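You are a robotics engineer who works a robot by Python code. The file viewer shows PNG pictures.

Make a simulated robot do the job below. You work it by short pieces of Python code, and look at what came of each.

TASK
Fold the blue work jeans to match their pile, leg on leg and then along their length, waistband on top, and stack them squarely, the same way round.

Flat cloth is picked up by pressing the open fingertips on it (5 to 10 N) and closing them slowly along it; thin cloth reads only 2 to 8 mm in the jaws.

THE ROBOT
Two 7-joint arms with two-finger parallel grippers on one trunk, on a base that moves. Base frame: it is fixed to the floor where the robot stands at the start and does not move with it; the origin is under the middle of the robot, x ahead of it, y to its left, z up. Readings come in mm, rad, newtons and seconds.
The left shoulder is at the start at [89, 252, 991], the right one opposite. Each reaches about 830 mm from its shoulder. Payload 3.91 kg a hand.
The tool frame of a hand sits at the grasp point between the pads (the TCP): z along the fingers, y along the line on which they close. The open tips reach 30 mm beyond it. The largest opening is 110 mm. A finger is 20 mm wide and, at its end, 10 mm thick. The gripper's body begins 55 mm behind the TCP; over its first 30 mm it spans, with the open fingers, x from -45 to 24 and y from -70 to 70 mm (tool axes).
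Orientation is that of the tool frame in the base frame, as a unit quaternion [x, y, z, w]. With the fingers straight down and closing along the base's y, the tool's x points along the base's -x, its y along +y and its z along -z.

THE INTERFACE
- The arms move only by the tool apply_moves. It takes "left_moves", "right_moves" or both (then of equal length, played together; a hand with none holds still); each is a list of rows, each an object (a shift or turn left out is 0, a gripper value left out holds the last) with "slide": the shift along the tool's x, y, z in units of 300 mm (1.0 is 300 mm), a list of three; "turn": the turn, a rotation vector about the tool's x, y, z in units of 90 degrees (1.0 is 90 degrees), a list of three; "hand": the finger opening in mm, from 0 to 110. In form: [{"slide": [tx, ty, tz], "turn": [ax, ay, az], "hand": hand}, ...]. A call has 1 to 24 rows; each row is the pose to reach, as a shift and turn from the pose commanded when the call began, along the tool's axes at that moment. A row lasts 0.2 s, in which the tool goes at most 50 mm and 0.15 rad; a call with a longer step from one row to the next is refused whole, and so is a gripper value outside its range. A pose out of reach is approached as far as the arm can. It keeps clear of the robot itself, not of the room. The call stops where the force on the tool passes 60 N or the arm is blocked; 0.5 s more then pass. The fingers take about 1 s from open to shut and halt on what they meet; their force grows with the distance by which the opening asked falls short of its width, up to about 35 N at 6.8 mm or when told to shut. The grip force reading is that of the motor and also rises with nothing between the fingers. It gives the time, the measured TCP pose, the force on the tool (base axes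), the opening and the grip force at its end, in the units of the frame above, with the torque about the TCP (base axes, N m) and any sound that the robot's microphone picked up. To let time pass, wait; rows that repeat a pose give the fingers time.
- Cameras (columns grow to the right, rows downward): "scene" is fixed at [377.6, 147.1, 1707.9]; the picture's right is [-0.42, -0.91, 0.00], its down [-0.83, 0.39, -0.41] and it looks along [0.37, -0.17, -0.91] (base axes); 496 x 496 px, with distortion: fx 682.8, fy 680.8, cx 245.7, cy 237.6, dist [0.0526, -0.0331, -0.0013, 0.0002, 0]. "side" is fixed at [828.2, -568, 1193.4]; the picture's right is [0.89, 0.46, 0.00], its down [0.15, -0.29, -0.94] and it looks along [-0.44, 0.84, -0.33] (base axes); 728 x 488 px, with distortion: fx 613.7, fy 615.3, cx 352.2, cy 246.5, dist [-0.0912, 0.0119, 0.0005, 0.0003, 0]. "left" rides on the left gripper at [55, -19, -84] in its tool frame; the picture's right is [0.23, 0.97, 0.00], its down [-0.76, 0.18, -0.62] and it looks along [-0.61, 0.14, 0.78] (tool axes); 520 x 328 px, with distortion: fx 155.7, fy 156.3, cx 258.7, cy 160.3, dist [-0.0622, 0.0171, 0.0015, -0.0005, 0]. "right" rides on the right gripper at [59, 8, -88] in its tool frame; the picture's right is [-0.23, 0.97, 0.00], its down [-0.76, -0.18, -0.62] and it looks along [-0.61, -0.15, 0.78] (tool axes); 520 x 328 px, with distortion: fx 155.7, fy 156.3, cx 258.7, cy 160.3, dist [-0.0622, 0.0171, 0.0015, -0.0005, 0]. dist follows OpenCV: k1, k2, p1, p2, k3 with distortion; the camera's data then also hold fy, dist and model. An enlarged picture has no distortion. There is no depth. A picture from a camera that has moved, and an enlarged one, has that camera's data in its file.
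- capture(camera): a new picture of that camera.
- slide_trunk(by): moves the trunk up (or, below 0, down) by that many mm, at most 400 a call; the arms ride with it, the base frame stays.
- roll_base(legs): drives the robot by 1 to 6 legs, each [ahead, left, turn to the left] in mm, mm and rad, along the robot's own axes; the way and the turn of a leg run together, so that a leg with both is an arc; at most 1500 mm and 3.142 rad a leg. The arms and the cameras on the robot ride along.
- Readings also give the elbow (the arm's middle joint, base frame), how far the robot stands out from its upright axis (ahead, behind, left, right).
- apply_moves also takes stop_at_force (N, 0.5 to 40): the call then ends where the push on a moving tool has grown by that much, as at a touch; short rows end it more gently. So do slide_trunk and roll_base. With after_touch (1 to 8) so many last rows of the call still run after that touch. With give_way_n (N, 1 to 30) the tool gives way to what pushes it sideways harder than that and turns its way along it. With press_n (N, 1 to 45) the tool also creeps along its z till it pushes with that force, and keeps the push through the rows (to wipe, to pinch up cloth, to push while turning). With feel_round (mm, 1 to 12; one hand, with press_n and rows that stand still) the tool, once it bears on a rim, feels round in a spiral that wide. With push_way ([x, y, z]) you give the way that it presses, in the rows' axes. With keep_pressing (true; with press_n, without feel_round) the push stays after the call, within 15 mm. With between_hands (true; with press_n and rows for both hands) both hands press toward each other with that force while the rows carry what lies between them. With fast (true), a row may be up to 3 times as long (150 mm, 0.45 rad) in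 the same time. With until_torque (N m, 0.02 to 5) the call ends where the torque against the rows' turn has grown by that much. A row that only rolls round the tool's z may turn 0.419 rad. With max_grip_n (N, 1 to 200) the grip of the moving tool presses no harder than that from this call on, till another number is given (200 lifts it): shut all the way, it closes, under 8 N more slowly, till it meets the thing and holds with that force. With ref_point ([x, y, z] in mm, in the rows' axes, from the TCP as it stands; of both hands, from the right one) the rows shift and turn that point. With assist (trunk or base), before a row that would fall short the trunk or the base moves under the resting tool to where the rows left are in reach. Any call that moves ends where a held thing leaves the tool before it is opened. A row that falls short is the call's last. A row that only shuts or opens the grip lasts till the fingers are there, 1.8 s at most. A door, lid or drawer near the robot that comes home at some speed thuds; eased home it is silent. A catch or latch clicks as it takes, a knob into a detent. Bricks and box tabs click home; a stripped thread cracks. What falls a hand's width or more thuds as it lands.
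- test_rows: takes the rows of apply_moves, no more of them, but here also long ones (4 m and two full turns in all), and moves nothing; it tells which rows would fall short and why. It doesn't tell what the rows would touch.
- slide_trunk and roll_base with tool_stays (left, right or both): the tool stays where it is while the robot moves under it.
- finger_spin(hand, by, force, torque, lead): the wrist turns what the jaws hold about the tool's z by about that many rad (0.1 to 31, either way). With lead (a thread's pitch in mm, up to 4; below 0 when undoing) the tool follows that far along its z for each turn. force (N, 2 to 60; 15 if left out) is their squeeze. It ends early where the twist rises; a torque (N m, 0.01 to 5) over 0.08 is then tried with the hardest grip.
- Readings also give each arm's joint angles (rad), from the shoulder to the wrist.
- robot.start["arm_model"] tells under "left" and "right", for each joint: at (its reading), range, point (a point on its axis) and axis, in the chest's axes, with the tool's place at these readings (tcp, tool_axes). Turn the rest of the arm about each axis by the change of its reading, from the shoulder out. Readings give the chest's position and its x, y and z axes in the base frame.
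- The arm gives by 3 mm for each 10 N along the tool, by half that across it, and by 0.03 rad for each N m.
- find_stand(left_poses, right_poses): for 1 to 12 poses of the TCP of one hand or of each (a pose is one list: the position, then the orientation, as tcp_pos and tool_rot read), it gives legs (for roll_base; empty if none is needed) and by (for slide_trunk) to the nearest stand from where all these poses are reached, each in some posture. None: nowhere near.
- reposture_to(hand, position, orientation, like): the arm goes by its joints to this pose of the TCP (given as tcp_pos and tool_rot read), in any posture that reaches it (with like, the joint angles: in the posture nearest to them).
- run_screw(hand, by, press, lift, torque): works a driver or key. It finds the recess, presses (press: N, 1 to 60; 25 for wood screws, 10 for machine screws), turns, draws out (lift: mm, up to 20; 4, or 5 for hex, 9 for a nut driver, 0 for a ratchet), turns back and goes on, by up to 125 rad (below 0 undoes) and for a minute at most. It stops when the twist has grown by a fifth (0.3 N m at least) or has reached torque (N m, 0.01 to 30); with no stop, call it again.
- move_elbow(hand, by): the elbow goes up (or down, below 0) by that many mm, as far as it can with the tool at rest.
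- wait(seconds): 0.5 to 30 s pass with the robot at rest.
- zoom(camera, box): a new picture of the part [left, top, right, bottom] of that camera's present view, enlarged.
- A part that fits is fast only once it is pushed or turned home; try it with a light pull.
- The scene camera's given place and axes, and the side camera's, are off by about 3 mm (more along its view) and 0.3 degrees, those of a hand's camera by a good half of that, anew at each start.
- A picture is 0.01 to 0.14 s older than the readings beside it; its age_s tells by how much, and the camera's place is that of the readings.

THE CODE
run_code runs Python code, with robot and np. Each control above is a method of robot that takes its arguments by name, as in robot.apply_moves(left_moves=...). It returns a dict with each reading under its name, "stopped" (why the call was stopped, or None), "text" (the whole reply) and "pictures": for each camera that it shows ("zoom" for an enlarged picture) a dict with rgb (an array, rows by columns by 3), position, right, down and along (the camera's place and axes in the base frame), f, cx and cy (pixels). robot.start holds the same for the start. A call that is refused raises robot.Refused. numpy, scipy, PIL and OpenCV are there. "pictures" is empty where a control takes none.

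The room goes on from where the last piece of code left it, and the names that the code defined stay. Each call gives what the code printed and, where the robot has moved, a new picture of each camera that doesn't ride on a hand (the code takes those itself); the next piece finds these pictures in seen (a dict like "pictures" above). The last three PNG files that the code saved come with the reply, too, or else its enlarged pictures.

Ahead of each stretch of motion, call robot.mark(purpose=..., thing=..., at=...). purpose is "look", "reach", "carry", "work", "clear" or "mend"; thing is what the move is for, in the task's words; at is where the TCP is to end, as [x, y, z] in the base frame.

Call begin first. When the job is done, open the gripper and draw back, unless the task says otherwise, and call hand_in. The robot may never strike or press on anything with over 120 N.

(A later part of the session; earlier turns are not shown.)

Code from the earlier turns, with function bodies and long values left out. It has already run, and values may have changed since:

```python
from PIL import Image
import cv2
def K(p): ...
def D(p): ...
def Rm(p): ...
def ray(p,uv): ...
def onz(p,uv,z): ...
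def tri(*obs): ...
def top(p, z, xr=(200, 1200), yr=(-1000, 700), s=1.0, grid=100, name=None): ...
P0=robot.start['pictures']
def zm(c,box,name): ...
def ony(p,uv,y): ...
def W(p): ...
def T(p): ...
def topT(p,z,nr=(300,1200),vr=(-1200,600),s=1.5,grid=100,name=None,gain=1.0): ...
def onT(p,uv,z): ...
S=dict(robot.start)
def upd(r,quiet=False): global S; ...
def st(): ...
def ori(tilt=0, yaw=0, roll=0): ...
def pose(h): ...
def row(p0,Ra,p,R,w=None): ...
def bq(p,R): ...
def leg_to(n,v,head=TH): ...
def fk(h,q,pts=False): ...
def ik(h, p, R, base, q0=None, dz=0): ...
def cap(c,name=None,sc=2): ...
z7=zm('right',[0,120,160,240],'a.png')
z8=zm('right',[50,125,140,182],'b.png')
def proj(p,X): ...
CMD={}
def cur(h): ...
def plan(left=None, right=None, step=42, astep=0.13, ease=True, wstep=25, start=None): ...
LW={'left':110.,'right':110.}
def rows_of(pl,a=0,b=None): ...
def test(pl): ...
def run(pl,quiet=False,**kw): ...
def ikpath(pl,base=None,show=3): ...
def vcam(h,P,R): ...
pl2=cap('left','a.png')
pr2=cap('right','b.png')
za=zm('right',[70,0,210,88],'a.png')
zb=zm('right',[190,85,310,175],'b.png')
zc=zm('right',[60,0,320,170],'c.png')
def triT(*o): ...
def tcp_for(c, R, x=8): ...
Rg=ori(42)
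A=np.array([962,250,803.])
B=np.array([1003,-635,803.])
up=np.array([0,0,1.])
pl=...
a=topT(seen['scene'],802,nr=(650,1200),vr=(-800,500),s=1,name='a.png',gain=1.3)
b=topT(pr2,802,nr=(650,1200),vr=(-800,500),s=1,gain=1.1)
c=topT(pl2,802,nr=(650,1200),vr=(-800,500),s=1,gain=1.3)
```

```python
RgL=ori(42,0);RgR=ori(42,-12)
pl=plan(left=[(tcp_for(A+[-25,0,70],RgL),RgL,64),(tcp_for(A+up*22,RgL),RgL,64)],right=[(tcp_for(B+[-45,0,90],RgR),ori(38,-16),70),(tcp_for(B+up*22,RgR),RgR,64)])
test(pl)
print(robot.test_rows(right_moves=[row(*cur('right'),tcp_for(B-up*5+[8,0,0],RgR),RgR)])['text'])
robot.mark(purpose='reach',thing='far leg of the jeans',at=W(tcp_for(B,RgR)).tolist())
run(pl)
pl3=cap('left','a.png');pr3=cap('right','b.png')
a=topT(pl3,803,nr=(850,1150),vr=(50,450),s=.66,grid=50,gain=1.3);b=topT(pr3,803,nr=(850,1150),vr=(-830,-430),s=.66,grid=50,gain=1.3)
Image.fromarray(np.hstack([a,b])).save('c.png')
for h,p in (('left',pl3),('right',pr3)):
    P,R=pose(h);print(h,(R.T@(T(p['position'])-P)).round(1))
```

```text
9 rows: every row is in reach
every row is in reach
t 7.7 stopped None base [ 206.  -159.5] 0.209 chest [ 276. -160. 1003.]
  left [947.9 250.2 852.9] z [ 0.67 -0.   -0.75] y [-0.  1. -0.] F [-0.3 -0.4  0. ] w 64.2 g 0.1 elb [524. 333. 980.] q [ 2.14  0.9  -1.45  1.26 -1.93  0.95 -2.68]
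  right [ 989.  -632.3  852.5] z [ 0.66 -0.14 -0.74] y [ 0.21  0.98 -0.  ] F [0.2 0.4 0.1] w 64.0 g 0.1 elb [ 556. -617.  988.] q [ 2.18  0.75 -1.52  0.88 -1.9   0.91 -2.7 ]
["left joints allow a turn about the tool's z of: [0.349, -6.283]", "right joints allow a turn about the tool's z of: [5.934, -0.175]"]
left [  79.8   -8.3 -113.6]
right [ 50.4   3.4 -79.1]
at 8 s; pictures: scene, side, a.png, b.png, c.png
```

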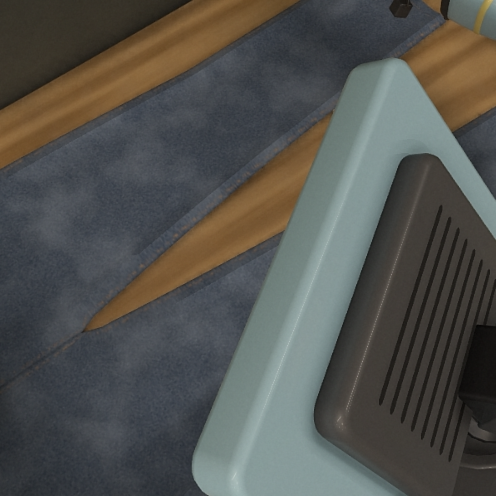

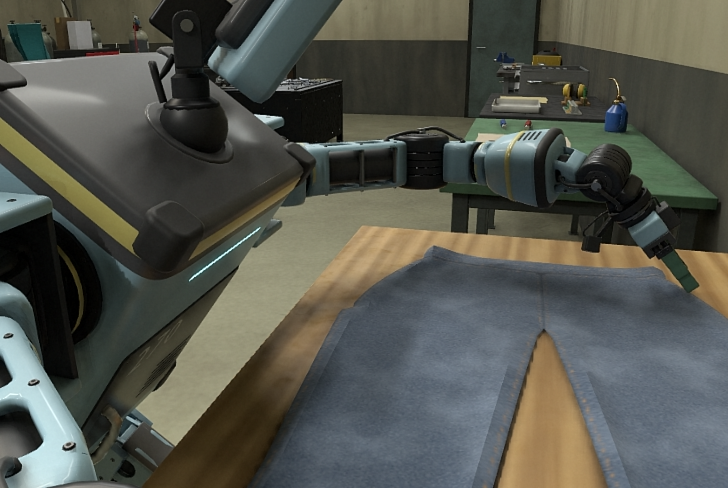

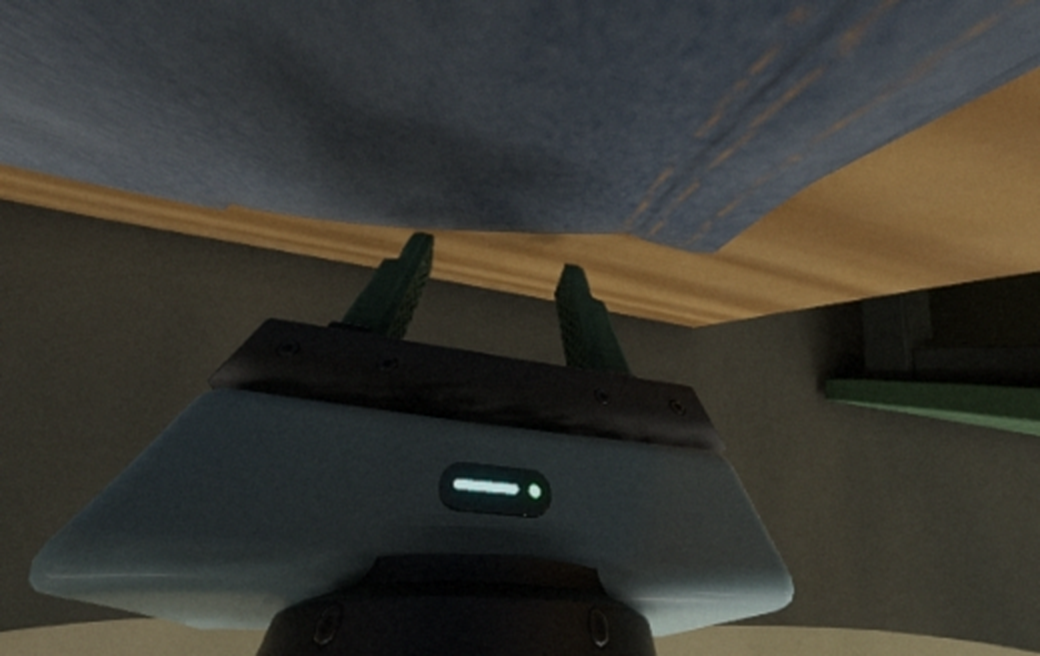

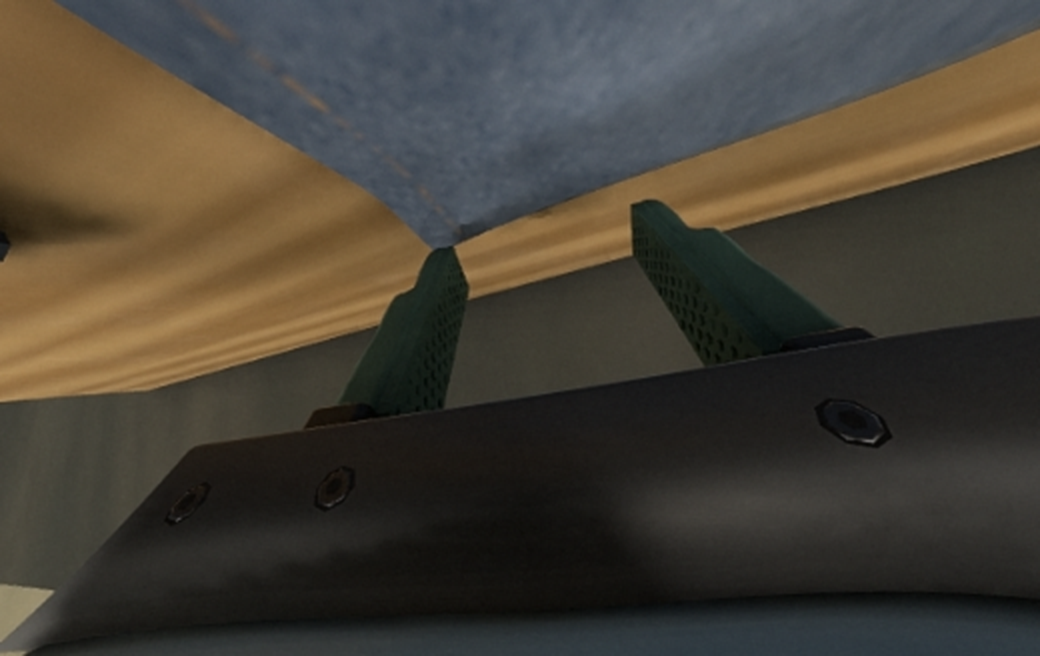

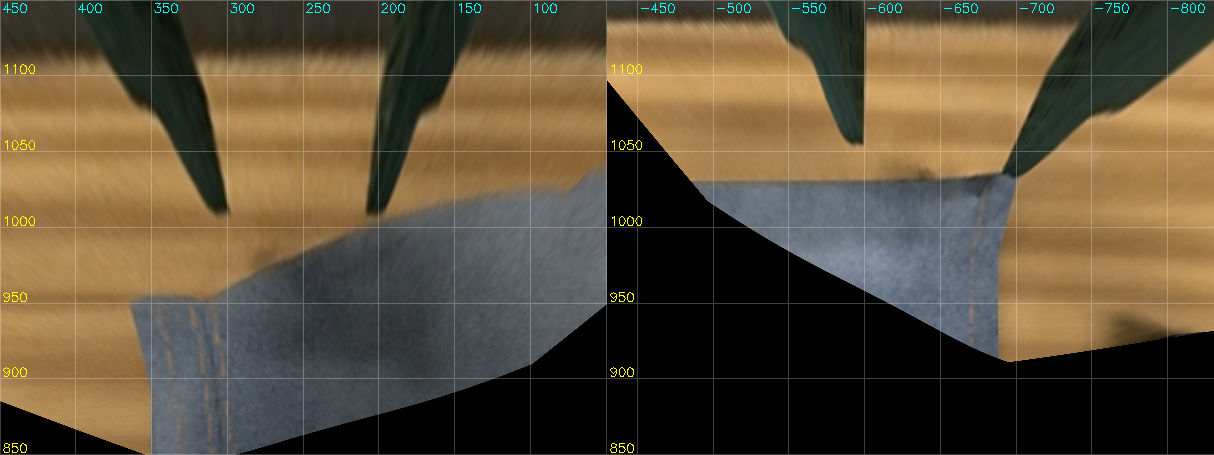

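```python
RgL=ori(42,15);A=np.array([963,250,803.]);B=np.array([1008,-635,803.])
pl=plan(left=[(tcp_for(A+up*5,RgL),RgL,64)],right=[(tcp_for(B+up*5,RgR),RgR,64)]);test(pl)
run(pl)
def still(h,n,w=None): return [(cur(h)[0],cur(h)[1],LW[h] if w is None else w)]*n
dn=(RgL.T@-up).tolist();print(dn,RgR.T@-up)
r=run({'left':still('left',5),'right':still('right',5)},press_n=7,push_way=dn)
print(r['text'])
```

```text
4 rows: every row is in reach
t 8.9 stopped None base [ 206.  -159.5] 0.209 chest [ 276. -160. 1003.]
  left [948.8 246.7 835.9] z [ 0.65  0.18 -0.74] y [-0.26  0.97  0.  ] F [ 0.  -0.4  0.4] w 64.2 g 0.0 elb [537. 320. 981.] q [ 2.15  0.84 -1.53  1.29 -2.14  1.03 -2.27]
  right [ 994.  -632.9  836.1] z [ 0.66 -0.14 -0.74] y [ 0.21  0.98 -0.  ] F [-0.1  0.4  0.7] w 64.0 g 0.1 elb [ 561. -610.  981.] q [ 2.16  0.72 -1.52  0.83 -1.89  0.87 -2.72]
["left joints allow a turn about the tool's z of: [0.698, -5.76]", "right joints allow a turn about the tool's z of: [5.934, -0.175]"]
[0.6691306063588583, -1.3877787807814457e-17, 0.7431448254773944] [0.66913061 0.         0.74314483]
t 10.3 stopped None base [ 206.  -159.5] 0.209 chest [ 275. -160. 1003.]
  left [948.6 246.6 831.4] z [ 0.65  0.18 -0.74] y [-0.26  0.97 -0.  ] F [-0.3  0.3  6.7] w 64.2 g 0.1 elb [536. 320. 978.] q [ 2.14  0.84 -1.53  1.29 -2.15  1.02 -2.26]
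  right [ 993.7 -632.9  831.7] z [ 0.66 -0.14 -0.74] y [ 0.21  0.98 -0.  ] F [ 0.8 -0.8  7.7] w 64.0 g 0.0 elb [ 561. -611.  978.] q [ 2.15  0.72 -1.52  0.84 -1.9   0.86 -2.71]
['left_mean force: [-0.2, 0.02, 4.05]', 'right_mean force: [0.46, -0.12, 3.88]', "left joints allow a turn about the tool's z of: [0.698, -5.76]", "right joints allow a turn about the tool's z of: [5.934, -0.175]"]
time_s: 10.3
left_tcp_pos: [874.1, 443.3, 831.4]
left_tool_rot: [-0.222, 0.905, 0.085, 0.353]
left_ft_force: [-0.3, 0.2, 6.7]
left_mean force: [-0.2, 0.02, 4.05]
left_torque: [-0.01, -0.13, 0.04]
left_width: 64.2
left_grasp_force: 0.1
left_joint angles: [2.142, 0.845, -1.534, 1.293, -2.152, 1.016, -2.262]
left_elbow: [454.9, 427.0, 977.9]
right_tcp_pos: [1105.8, -406.3, 831.7]
right_tool_rot: [-0.004, 0.932, 0.0, 0.363]
right_ft_force: [0.9, -0.6, 7.7]
right_mean force: [0.46, -0.12, 3.88]
right_torque: [-0.13, -0.06, -0.02]
right_width: 64.0
right_grasp_force: 0.0
right_joint angles: [2.147, 0.723, -1.524, 0.838, -1.897, 0.855, -2.71]
right_elbow: [678.1, -477.1, 977.9]
left joints allow a turn about the tool's z of: [0.698, -5.76]
right joints allow a turn about the tool's z of: [5.934, -0.175]
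trunk travel left (down, up): [-250.0, 264.0]
robot x, y, heading: [235.3, -111.9, 0.209]
stands out: [820.0, 320.0, 540.0, 530.0]
chest position: [302.9, -98.1, 1003.4]
chest axes: [[0.7894, 0.1708, -0.5896], [-0.2115, 0.9774, -0.0001], [0.5762, 0.1248, 0.8077]]
at 10 s; pictures: scene, side
```

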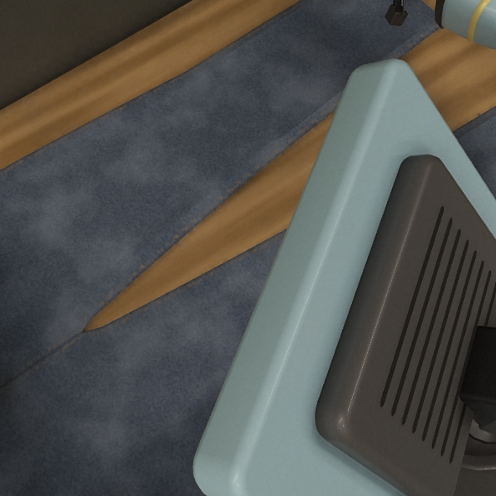

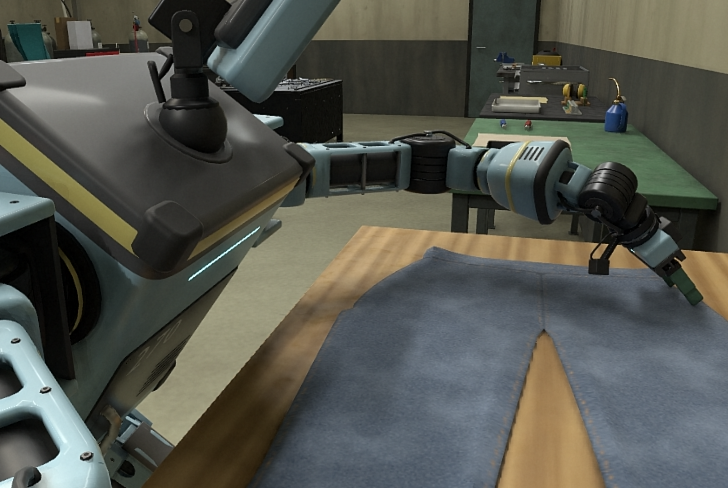

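```python
def pinch_rows(h,shift,n=10,hold=2,w1=0):
    p,R=cur(h);w0=LW[h]
    return [(p+np.array(shift)*min(1,(i+1)/n),R,w0+(w1-w0)*min(1,(i+1)/n)) for i in range(n+hold)]
robot.mark(purpose='work',thing='far leg of the jeans (pinch)',at=W(pose('right')[0]+[7,35,0]).tolist())
r=run({'left':pinch_rows('left',-14*RgL[:,1]),'right':pinch_rows('right',36*RgR[:,1]*[0.3,1,0])},press_n=7,push_way=dn)
pl4=cap('left','a.png');pr4=cap('right','b.png')
```

```text
t 13.1 stopped None base [ 206.  -159.5] 0.209 chest [ 275. -161. 1003.]
  left [951.2 233.5 831.2] z [ 0.65  0.17 -0.74] y [-0.26  0.97 -0.  ] F [-1.6  1.   8. ] w 7.2 g 10.0 elb [541. 314. 977.] q [ 2.14  0.82 -1.53  1.29 -2.16  1.03 -2.24]
  right [ 995.3 -597.7  832. ] z [ 0.66 -0.14 -0.74] y [ 0.21  0.98 -0.  ] F [ 0.3 -1.1  6.3] w 6.8 g 4.7 elb [ 564. -604.  980.] q [ 2.15  0.7  -1.54  0.91 -1.96  0.88 -2.59]
['left_mean force: [-2.23, 0.24, 7.59]', 'right_mean force: [0.6, -1.46, 7.08]', "left joints allow a turn about the tool's z of: [0.873, -5.76]", "right joints allow a turn about the tool's z of: [5.934, -0.349]"]
at 13 s; pictures: scene, side, a.png, b.png
```

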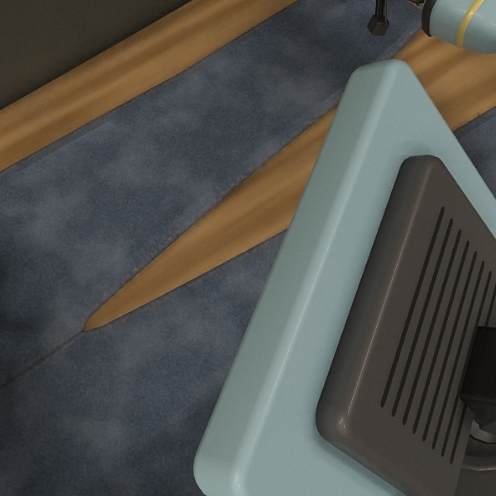

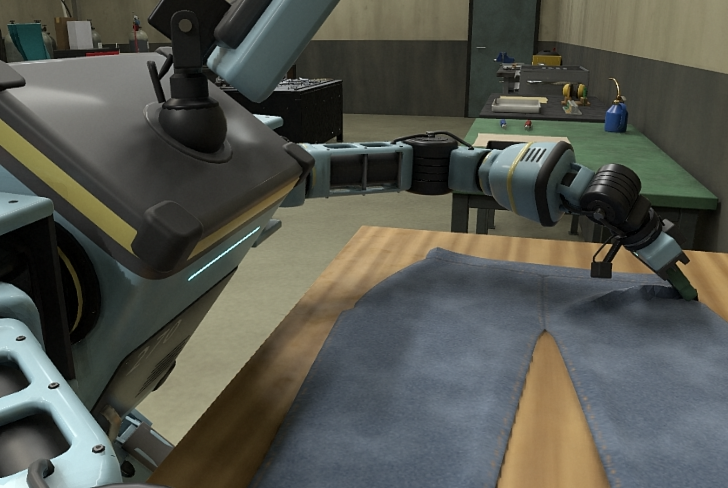

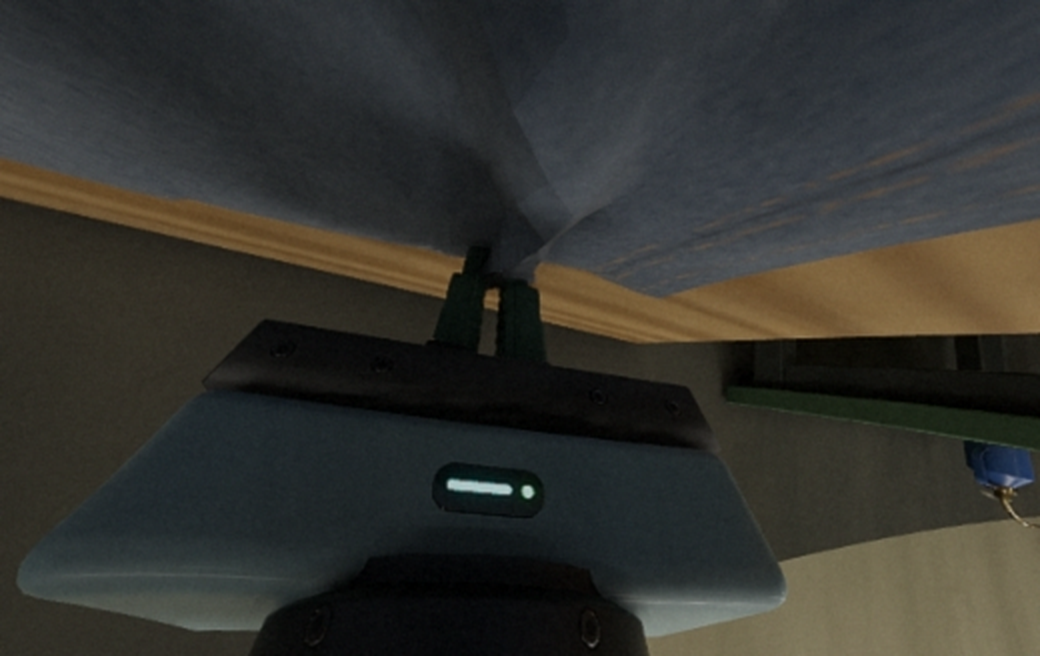

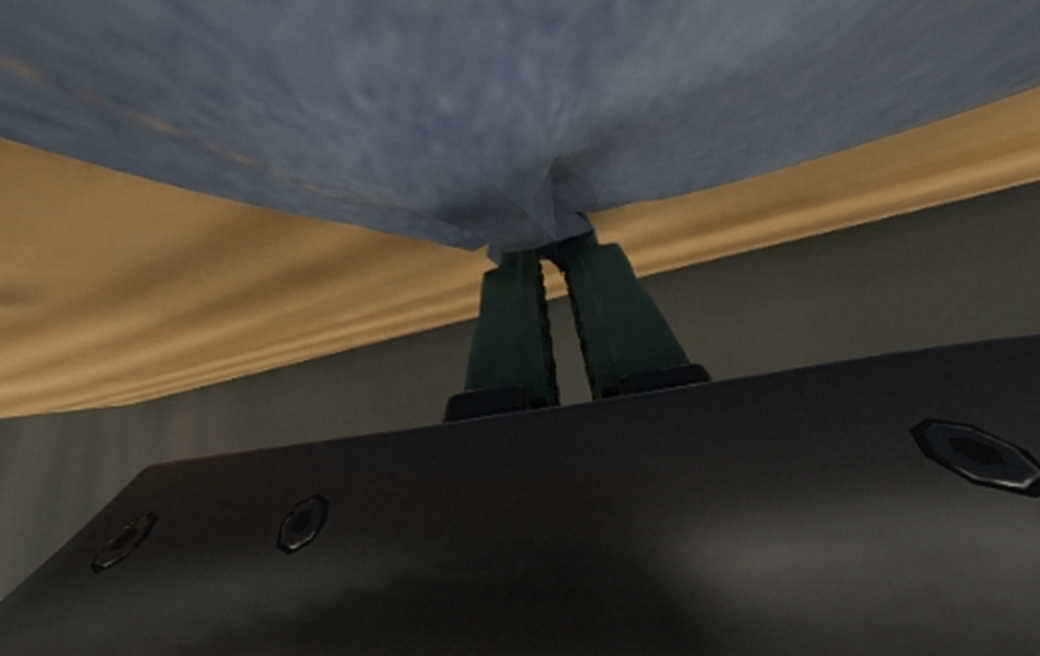

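```python
def wp(c,R,w=None): return (tcp_for(c,R),R,w)
pl=plan(left=[wp([951,237,860],ori(42,13)),wp([905,238,930],ori(42,8)),wp([850,239,965],ori(42,4))],
        right=[wp([997,-601,860],ori(42,-11)),wp([945,-602,930],ori(42,-8)),wp([878,-603,962],ori(42,-4))],step=25)
test(pl)
robot.mark(purpose='work',thing='far leg of the jeans (fold onto the near leg)',at=W(tcp_for([878,-603,962],ori(42))).tolist())
run(pl)
pl5=cap('left','a.png');pr5=cap('right','b.png')
```

```text
10 rows: every row is in reach
t 15.7 stopped None base [ 206.  -159.5] 0.209 chest [ 276. -160. 1004.]
  left [838.2 236.7 988.2] z [ 0.66  0.05 -0.75] y [-0.07  1.   -0.  ] F [ 0.2 -2.1 -1.3] w 6.8 g 8.2 elb [ 462.  377. 1027.] q [ 2.38  1.12 -1.38  1.72 -1.9   1.34 -2.45]
  right [ 866.  -601.3  986.5] z [ 0.66 -0.04 -0.75] y [0.06 1.   0.  ] F [ 0.2  2.3 -0.7] w 4.0 g 35.3 elb [ 465. -695. 1030.] q [ 2.4   1.1  -1.43  1.54 -1.84  1.25 -2.62]
["left joints allow a turn about the tool's z of: [0.524, -5.585]", "right joints allow a turn about the tool's z of: [5.585, -0.349]"]
at 16 s; pictures: scene, side, a.png, b.png
```

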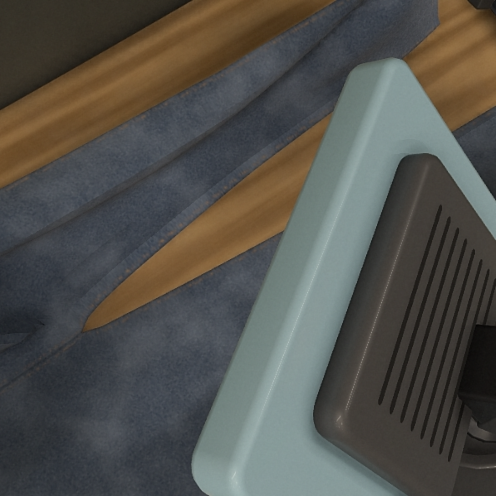

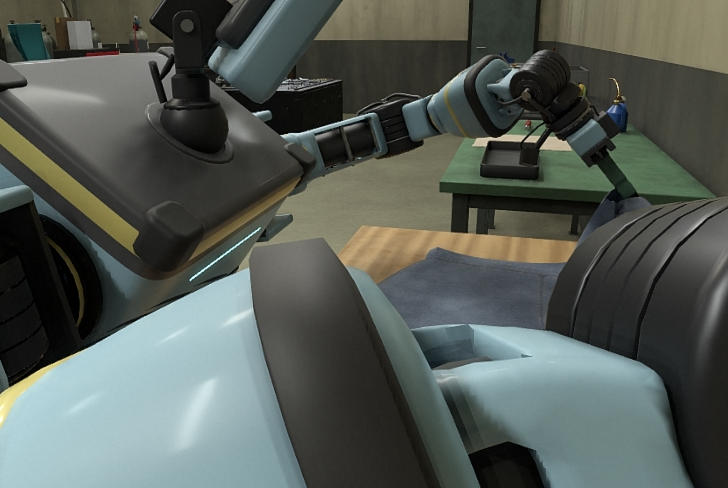

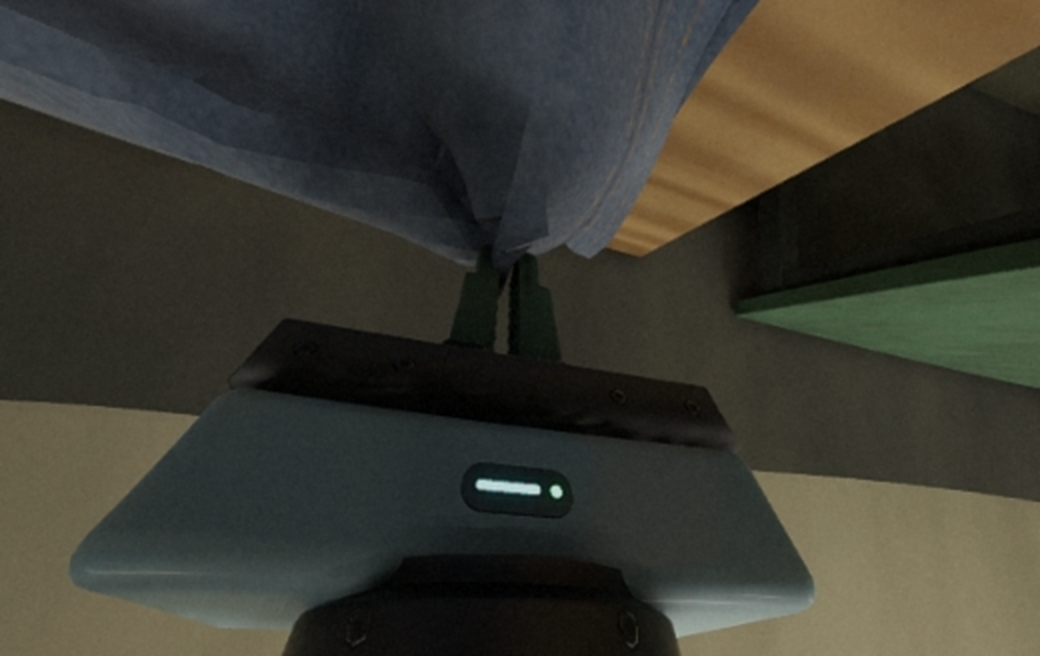

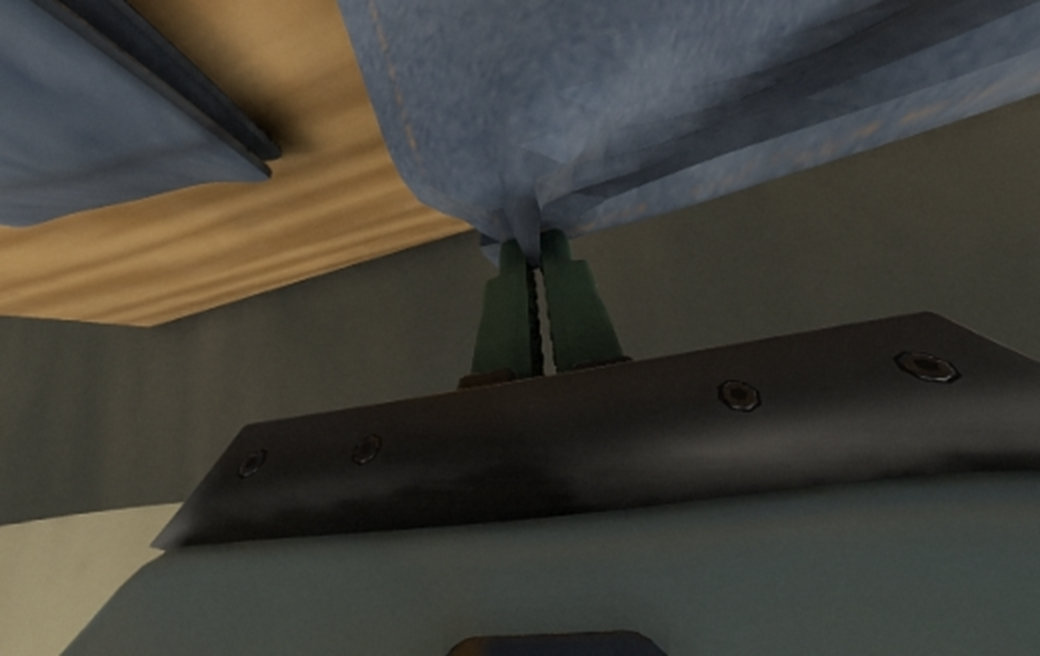

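```python
s5=seen['scene']
Image.fromarray(np.clip((s5['rgb']/255.)**0.75*300,0,255).astype(np.uint8)).resize((992,992),Image.LANCZOS).save('a.png')
im=np.array(Image.open('a.png'))
a=pose('left');b=pose('right');ca=a[0]+a[1]@[0,0,25];cb=b[0]+b[1]@[0,0,25]
uv=proj(s5,np.array([W(ca+(cb-ca)*t) for t in np.linspace(0,1,30)]))*2
for u in uv: cv2.circle(im,(int(u[0]),int(u[1])),2,(255,0,0),-1)
Image.fromarray(im).save('a.png')
for n_,c,bx in(('b.png','left',[0,0,330,170]),('c.png','right',[200,0,520,170])):
    p=robot.zoom(camera=c,box=bx)['pictures']['zoom'];Image.fromarray(np.clip((p['rgb']/255.)**0.7*300,0,255).astype(np.uint8)).resize((1040,654),Image.LANCZOS).save(n_)
```

```text
at 17 s; pictures: a.png, b.png, c.png
```

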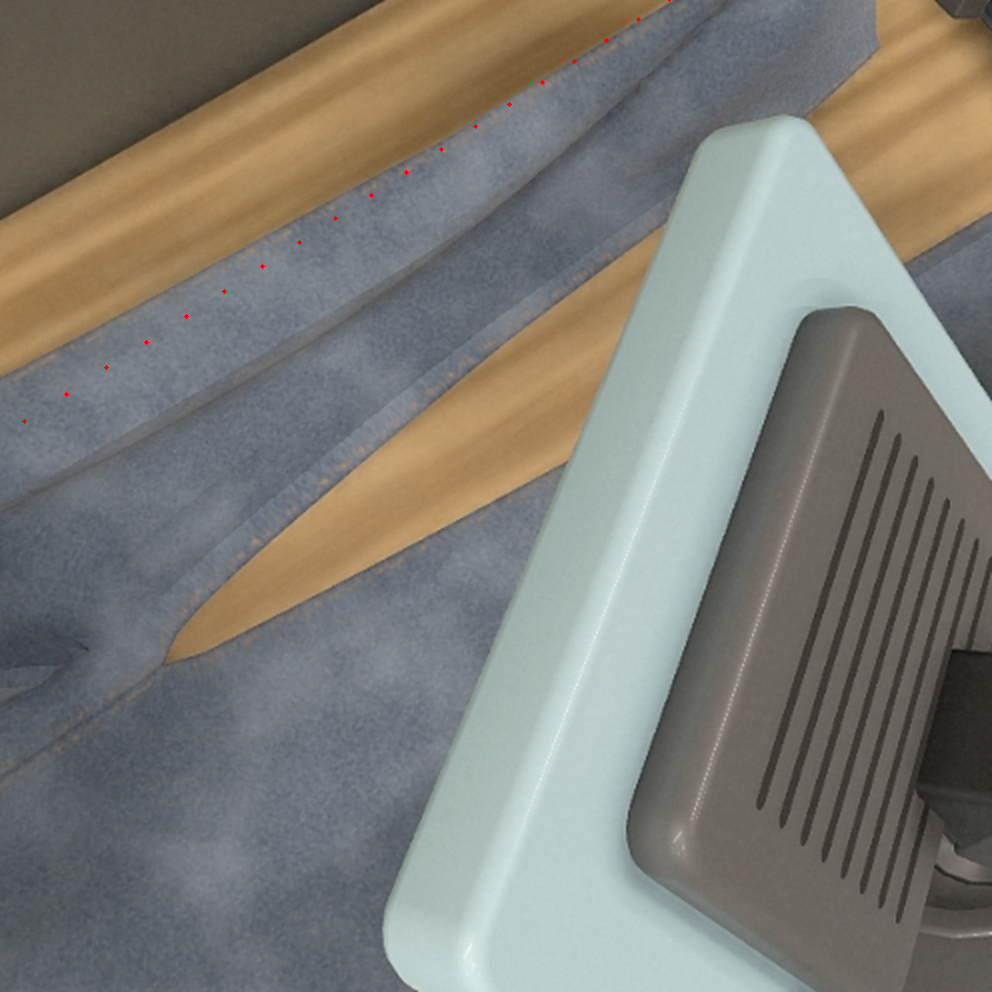

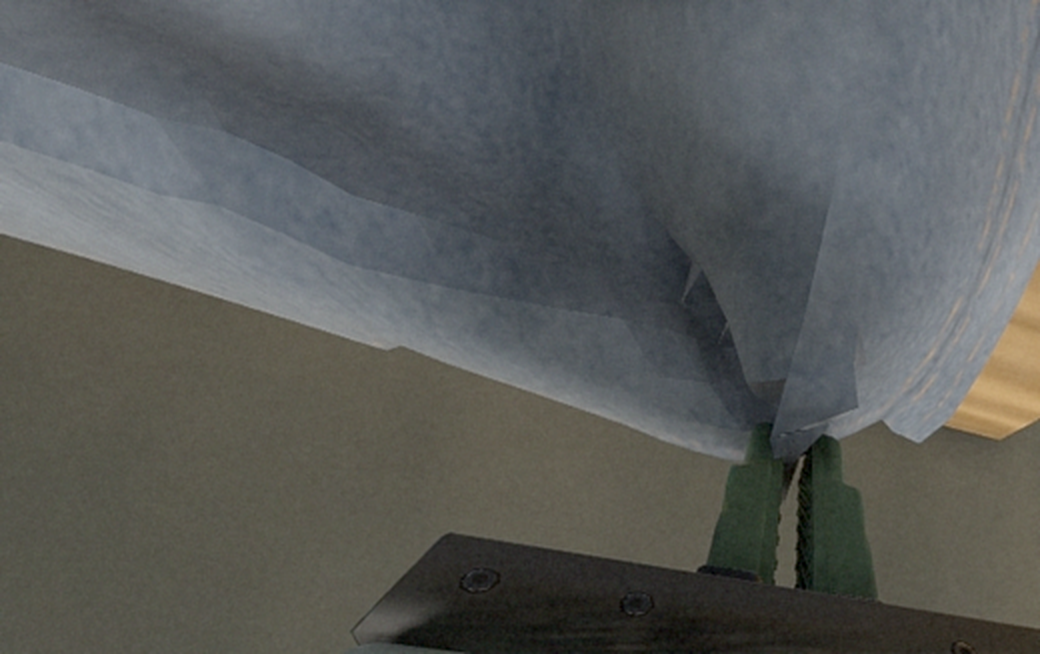

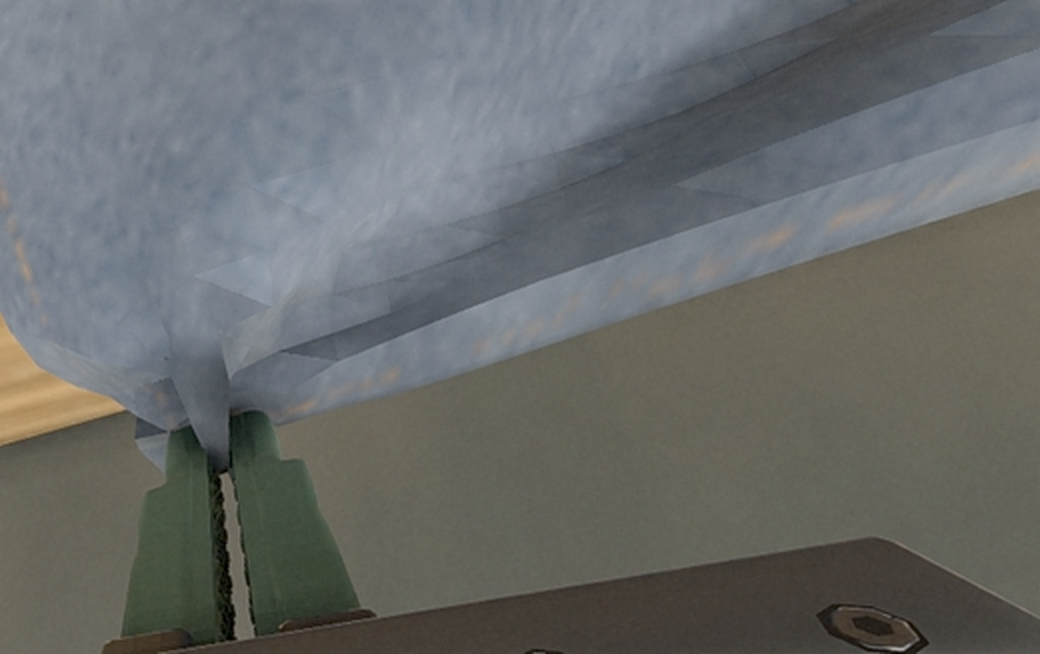

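```python
for bn in (20,-10,-40):
  for t in (40,48):
    for yw in (0,8):
        Rl=ori(t,-yw);Rr=ori(t,yw)
        a=ik('left',tcp_for([520,237,815],Rl),Rl,(bn,-160),S['left_joint angles']);b=ik('right',tcp_for([480,-600,815],Rr),Rr,(bn,-160),S['right_joint angles'])
        print(bn,t,yw,round(a[1],1),a[0].round(2),round(b[1],1),b[0].round(2))
zl=zm('side',[480,60,700,260],'a.png')
```

```text
20 40 0 0.0 [ 2.19  1.57 -1.57  2.32 -2.1   1.08 -2.25] 0.0 [ 2.27  1.78 -1.64  2.36 -2.01  1.01 -2.44]
20 40 8 0.0 [ 2.2   1.61 -1.57  2.29 -1.99  0.98 -2.47] 0.0 [ 2.28  1.8  -1.64  2.31 -1.88  0.94 -2.68]
20 48 0 0.0 [ 2.17  1.64 -1.63  2.39 -2.31  0.95 -2.14] 0.0 [ 2.29  1.85 -1.74  2.42 -2.2   0.87 -2.36]
20 48 8 0.0 [ 2.19  1.68 -1.64  2.35 -2.17  0.82 -2.38] 0.0 [ 2.28  1.88 -1.72  2.36 -2.01  0.76 -2.63]
-10 40 0 0.0 [ 2.17  1.49 -1.55  2.23 -2.09  1.07 -2.27] 0.0 [ 2.25  1.68 -1.63  2.27 -2.02  1.01 -2.42]
-10 40 8 0.0 [ 2.18  1.52 -1.55  2.19 -1.98  0.98 -2.49] 0.0 [ 2.26  1.71 -1.63  2.23 -1.88  0.93 -2.66]
-10 48 0 0.0 [ 2.14  1.55 -1.59  2.3  -2.3   0.95 -2.15] 0.0 [ 2.26  1.75 -1.71  2.34 -2.21  0.86 -2.33]
-10 48 8 0.0 [ 2.16  1.59 -1.61  2.26 -2.16  0.82 -2.38] 0.0 [ 2.26  1.78 -1.7   2.28 -2.02  0.76 -2.6 ]
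-40 40 0 0.0 [ 2.16  1.41 -1.53  2.13 -2.08  1.06 -2.29] 0.0 [ 2.23  1.6  -1.61  2.18 -2.01  1.   -2.42]
-40 40 8 0.0 [ 2.16  1.44 -1.54  2.09 -1.97  0.97 -2.51] 0.0 [ 2.24  1.62 -1.61  2.14 -1.88  0.93 -2.66]
-40 48 0 0.0 [ 2.12  1.47 -1.56  2.2  -2.28  0.94 -2.17] 0.0 [ 2.23  1.66 -1.67  2.25 -2.2   0.86 -2.31]
-40 48 8 0.0 [ 2.14  1.51 -1.58  2.16 -2.14  0.82 -2.4 ] 0.0 [ 2.23  1.69 -1.67  2.2  -2.03  0.75 -2.58]
(485, 728, 3) {'position': array([ 828.2, -568. , 1193.4]), 'right': array([0.8876, 0.4606, 0.    ]), 'down': array([ 0.1508, -0.2906, -0.9449]), 'along': array([-0.4352,  0.8386, -0.3275]), 'f': 1436.7, 'cx': -205.5, 'cy': 453.1, 'age_s': 0.112}
at 17 s; pictures: a.png
```

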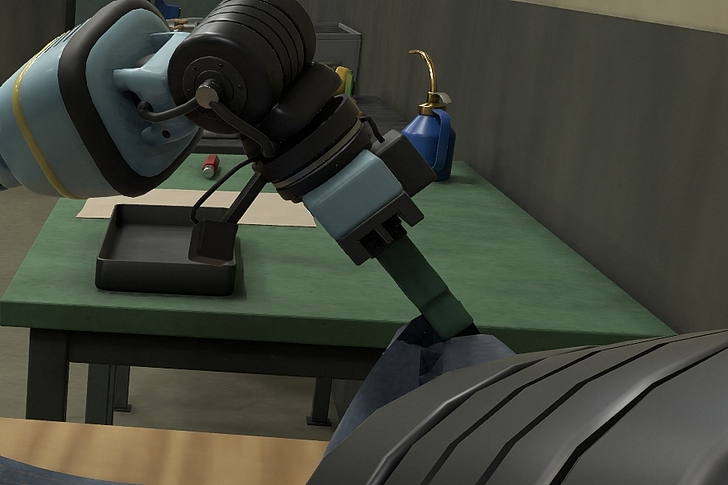

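```python
robot.mark(purpose='work',thing='far leg of the jeans (fold onto the near leg)',at=W(tcp_for([520,-602,880],ori(46))).tolist())
upd(robot.roll_base(legs=[leg_to(10,-160)]));CMD.clear()
if not S['stopped']:
    pl=plan(left=[wp([600,240,945],ori(45,-2)),wp([553,240,885],ori(47,-6))],
        right=[wp([600,-602,938],ori(45,2)),wp([525,-602,878],ori(47,6))],step=28)
    test(pl);run(pl)
pl6=cap('left','a.png');pr6=cap('right','b.png')
```

```text
t 19.1 stopped None base [  -0.2 -164. ] 0.219 chest [  76. -161. 1003.]
  left [635.1 240.4 988.1] z [ 0.66  0.05 -0.75] y [-0.08  1.   -0.  ] F [ 0.3 -2.9 -1. ] w 6.8 g 8.7 elb [ 259.  379. 1027.] q [ 2.37  1.11 -1.38  1.72 -1.9   1.34 -2.45]
  right [ 668.7 -597.7  986.2] z [ 0.66 -0.03 -0.75] y [0.06 1.   0.  ] F [-0.1  2.4 -0.5] w 4.0 g 34.5 elb [ 269. -694. 1030.] q [ 2.4   1.1  -1.43  1.54 -1.84  1.25 -2.62]
8 rows: every row is in reach
t 21.2 stopped None base [  -0.7 -164. ] 0.219 chest [  76. -161. 1003.]
  left [536.3 240.9 911. ] z [ 0.73 -0.08 -0.68] y [ 0.11  0.99 -0.  ] F [-0.2 -2.2 -0.5] w 6.4 g 6.9 elb [141. 422. 996.] q [ 2.18  1.5  -1.39  2.17 -1.95  1.02 -2.48]
  right [ 508.3 -602.8  904.4] z [ 0.73  0.07 -0.68] y [-0.1   0.99 -0.  ] F [ 0.5  2.4 -0.5] w 4.0 g 35.3 elb [  93. -747.  995.] q [ 2.22  1.67 -1.44  2.19 -1.87  0.95 -2.61]
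["left joints allow a turn about the tool's z of: [0.524, -5.411]", "right joints allow a turn about the tool's z of: [5.585, -0.349]"]
at 22 s; pictures: scene, side, a.png, b.png
```

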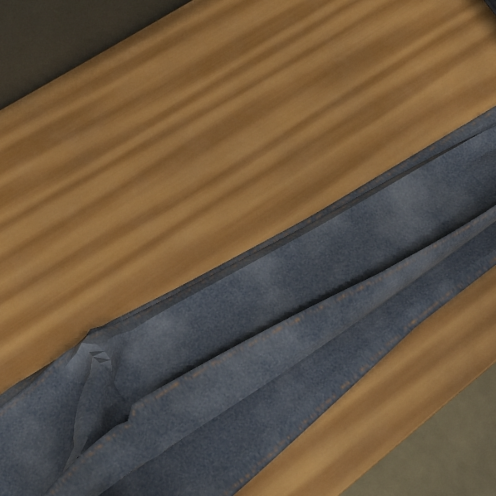

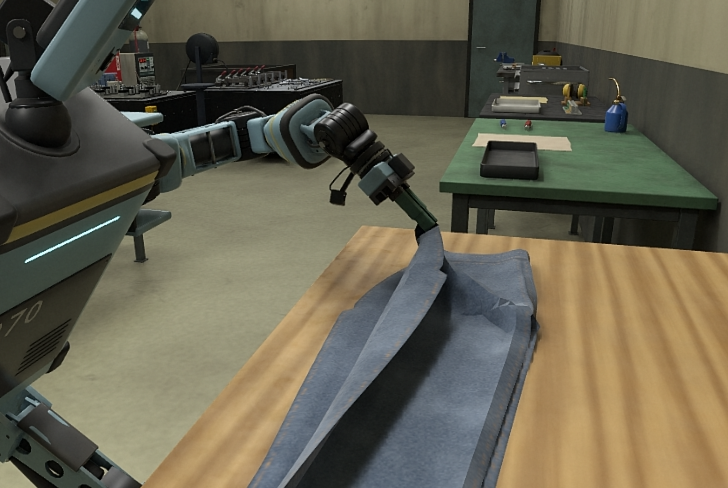

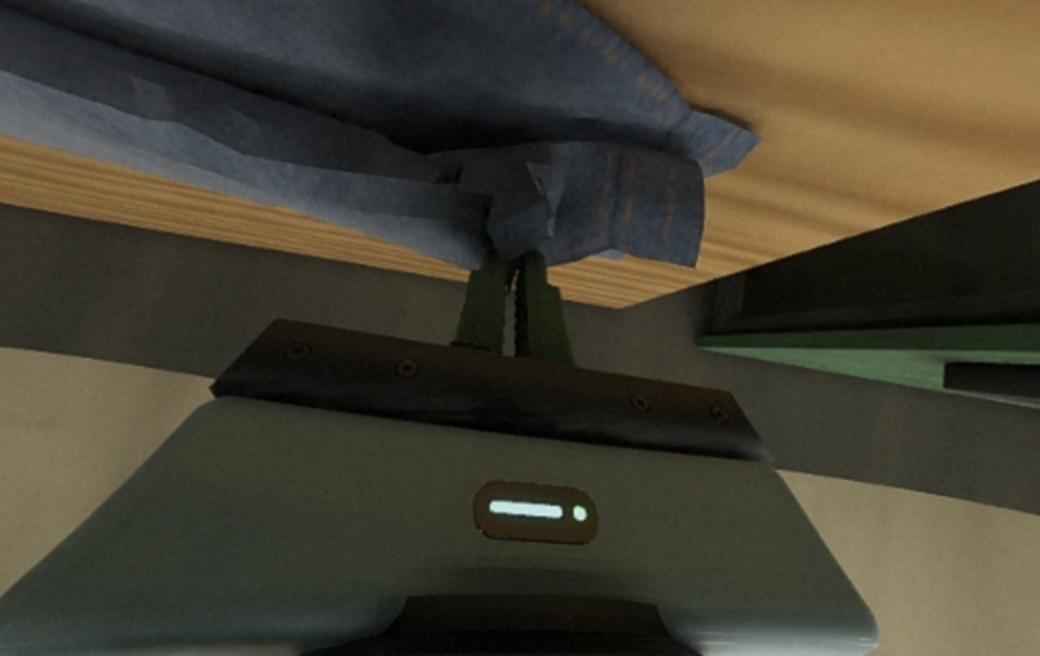

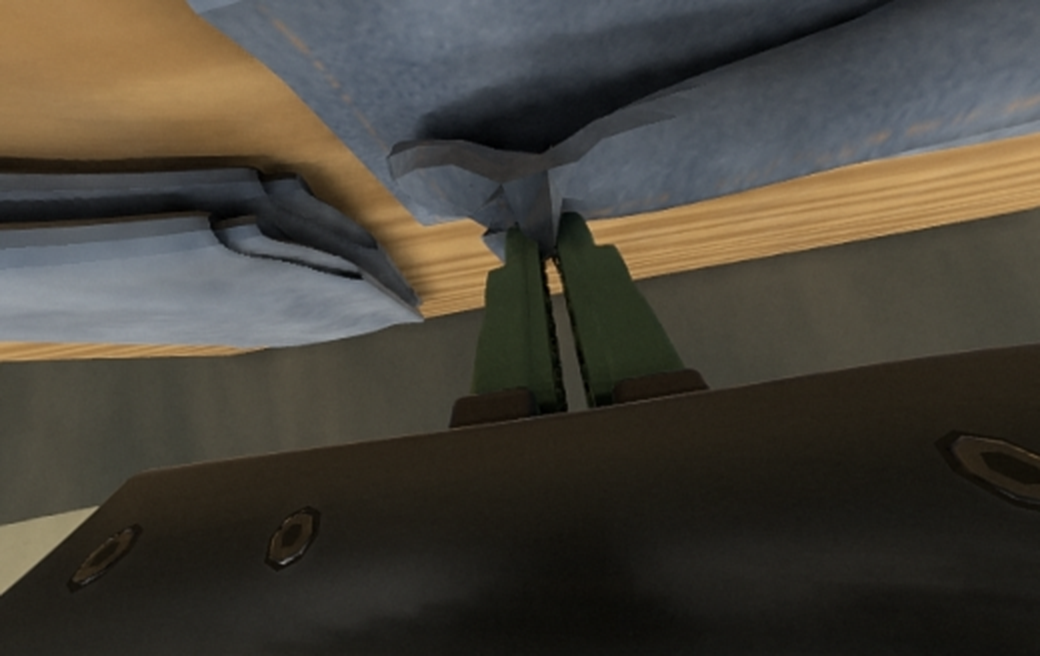

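```python
a=topT(seen['scene'],805,nr=(380,850),vr=(-800,500),s=1,gain=1.5);b=topT(seen['side'],805,nr=(380,850),vr=(-800,500),s=1,gain=1.1)
Image.fromarray(np.vstack([a,b])).save('a.png')
def zs(c,box,name,g=.75,size=None):
    p=robot.zoom(camera=c,box=box)['pictures']['zoom'];im=Image.fromarray(np.clip((p['rgb']/255.)**g*290,0,255).astype(np.uint8))
    if size: im=im.resize((int(im.width*size),int(im.height*size)),Image.LANCZOS)
    im.save(name);return p
zs('side',[300,200,600,400],'b.png',size=1.5);zs('right',[150,20,370,150],'c.png',size=2);
```

```text
at 22 s; pictures: a.png, b.png, c.png
```

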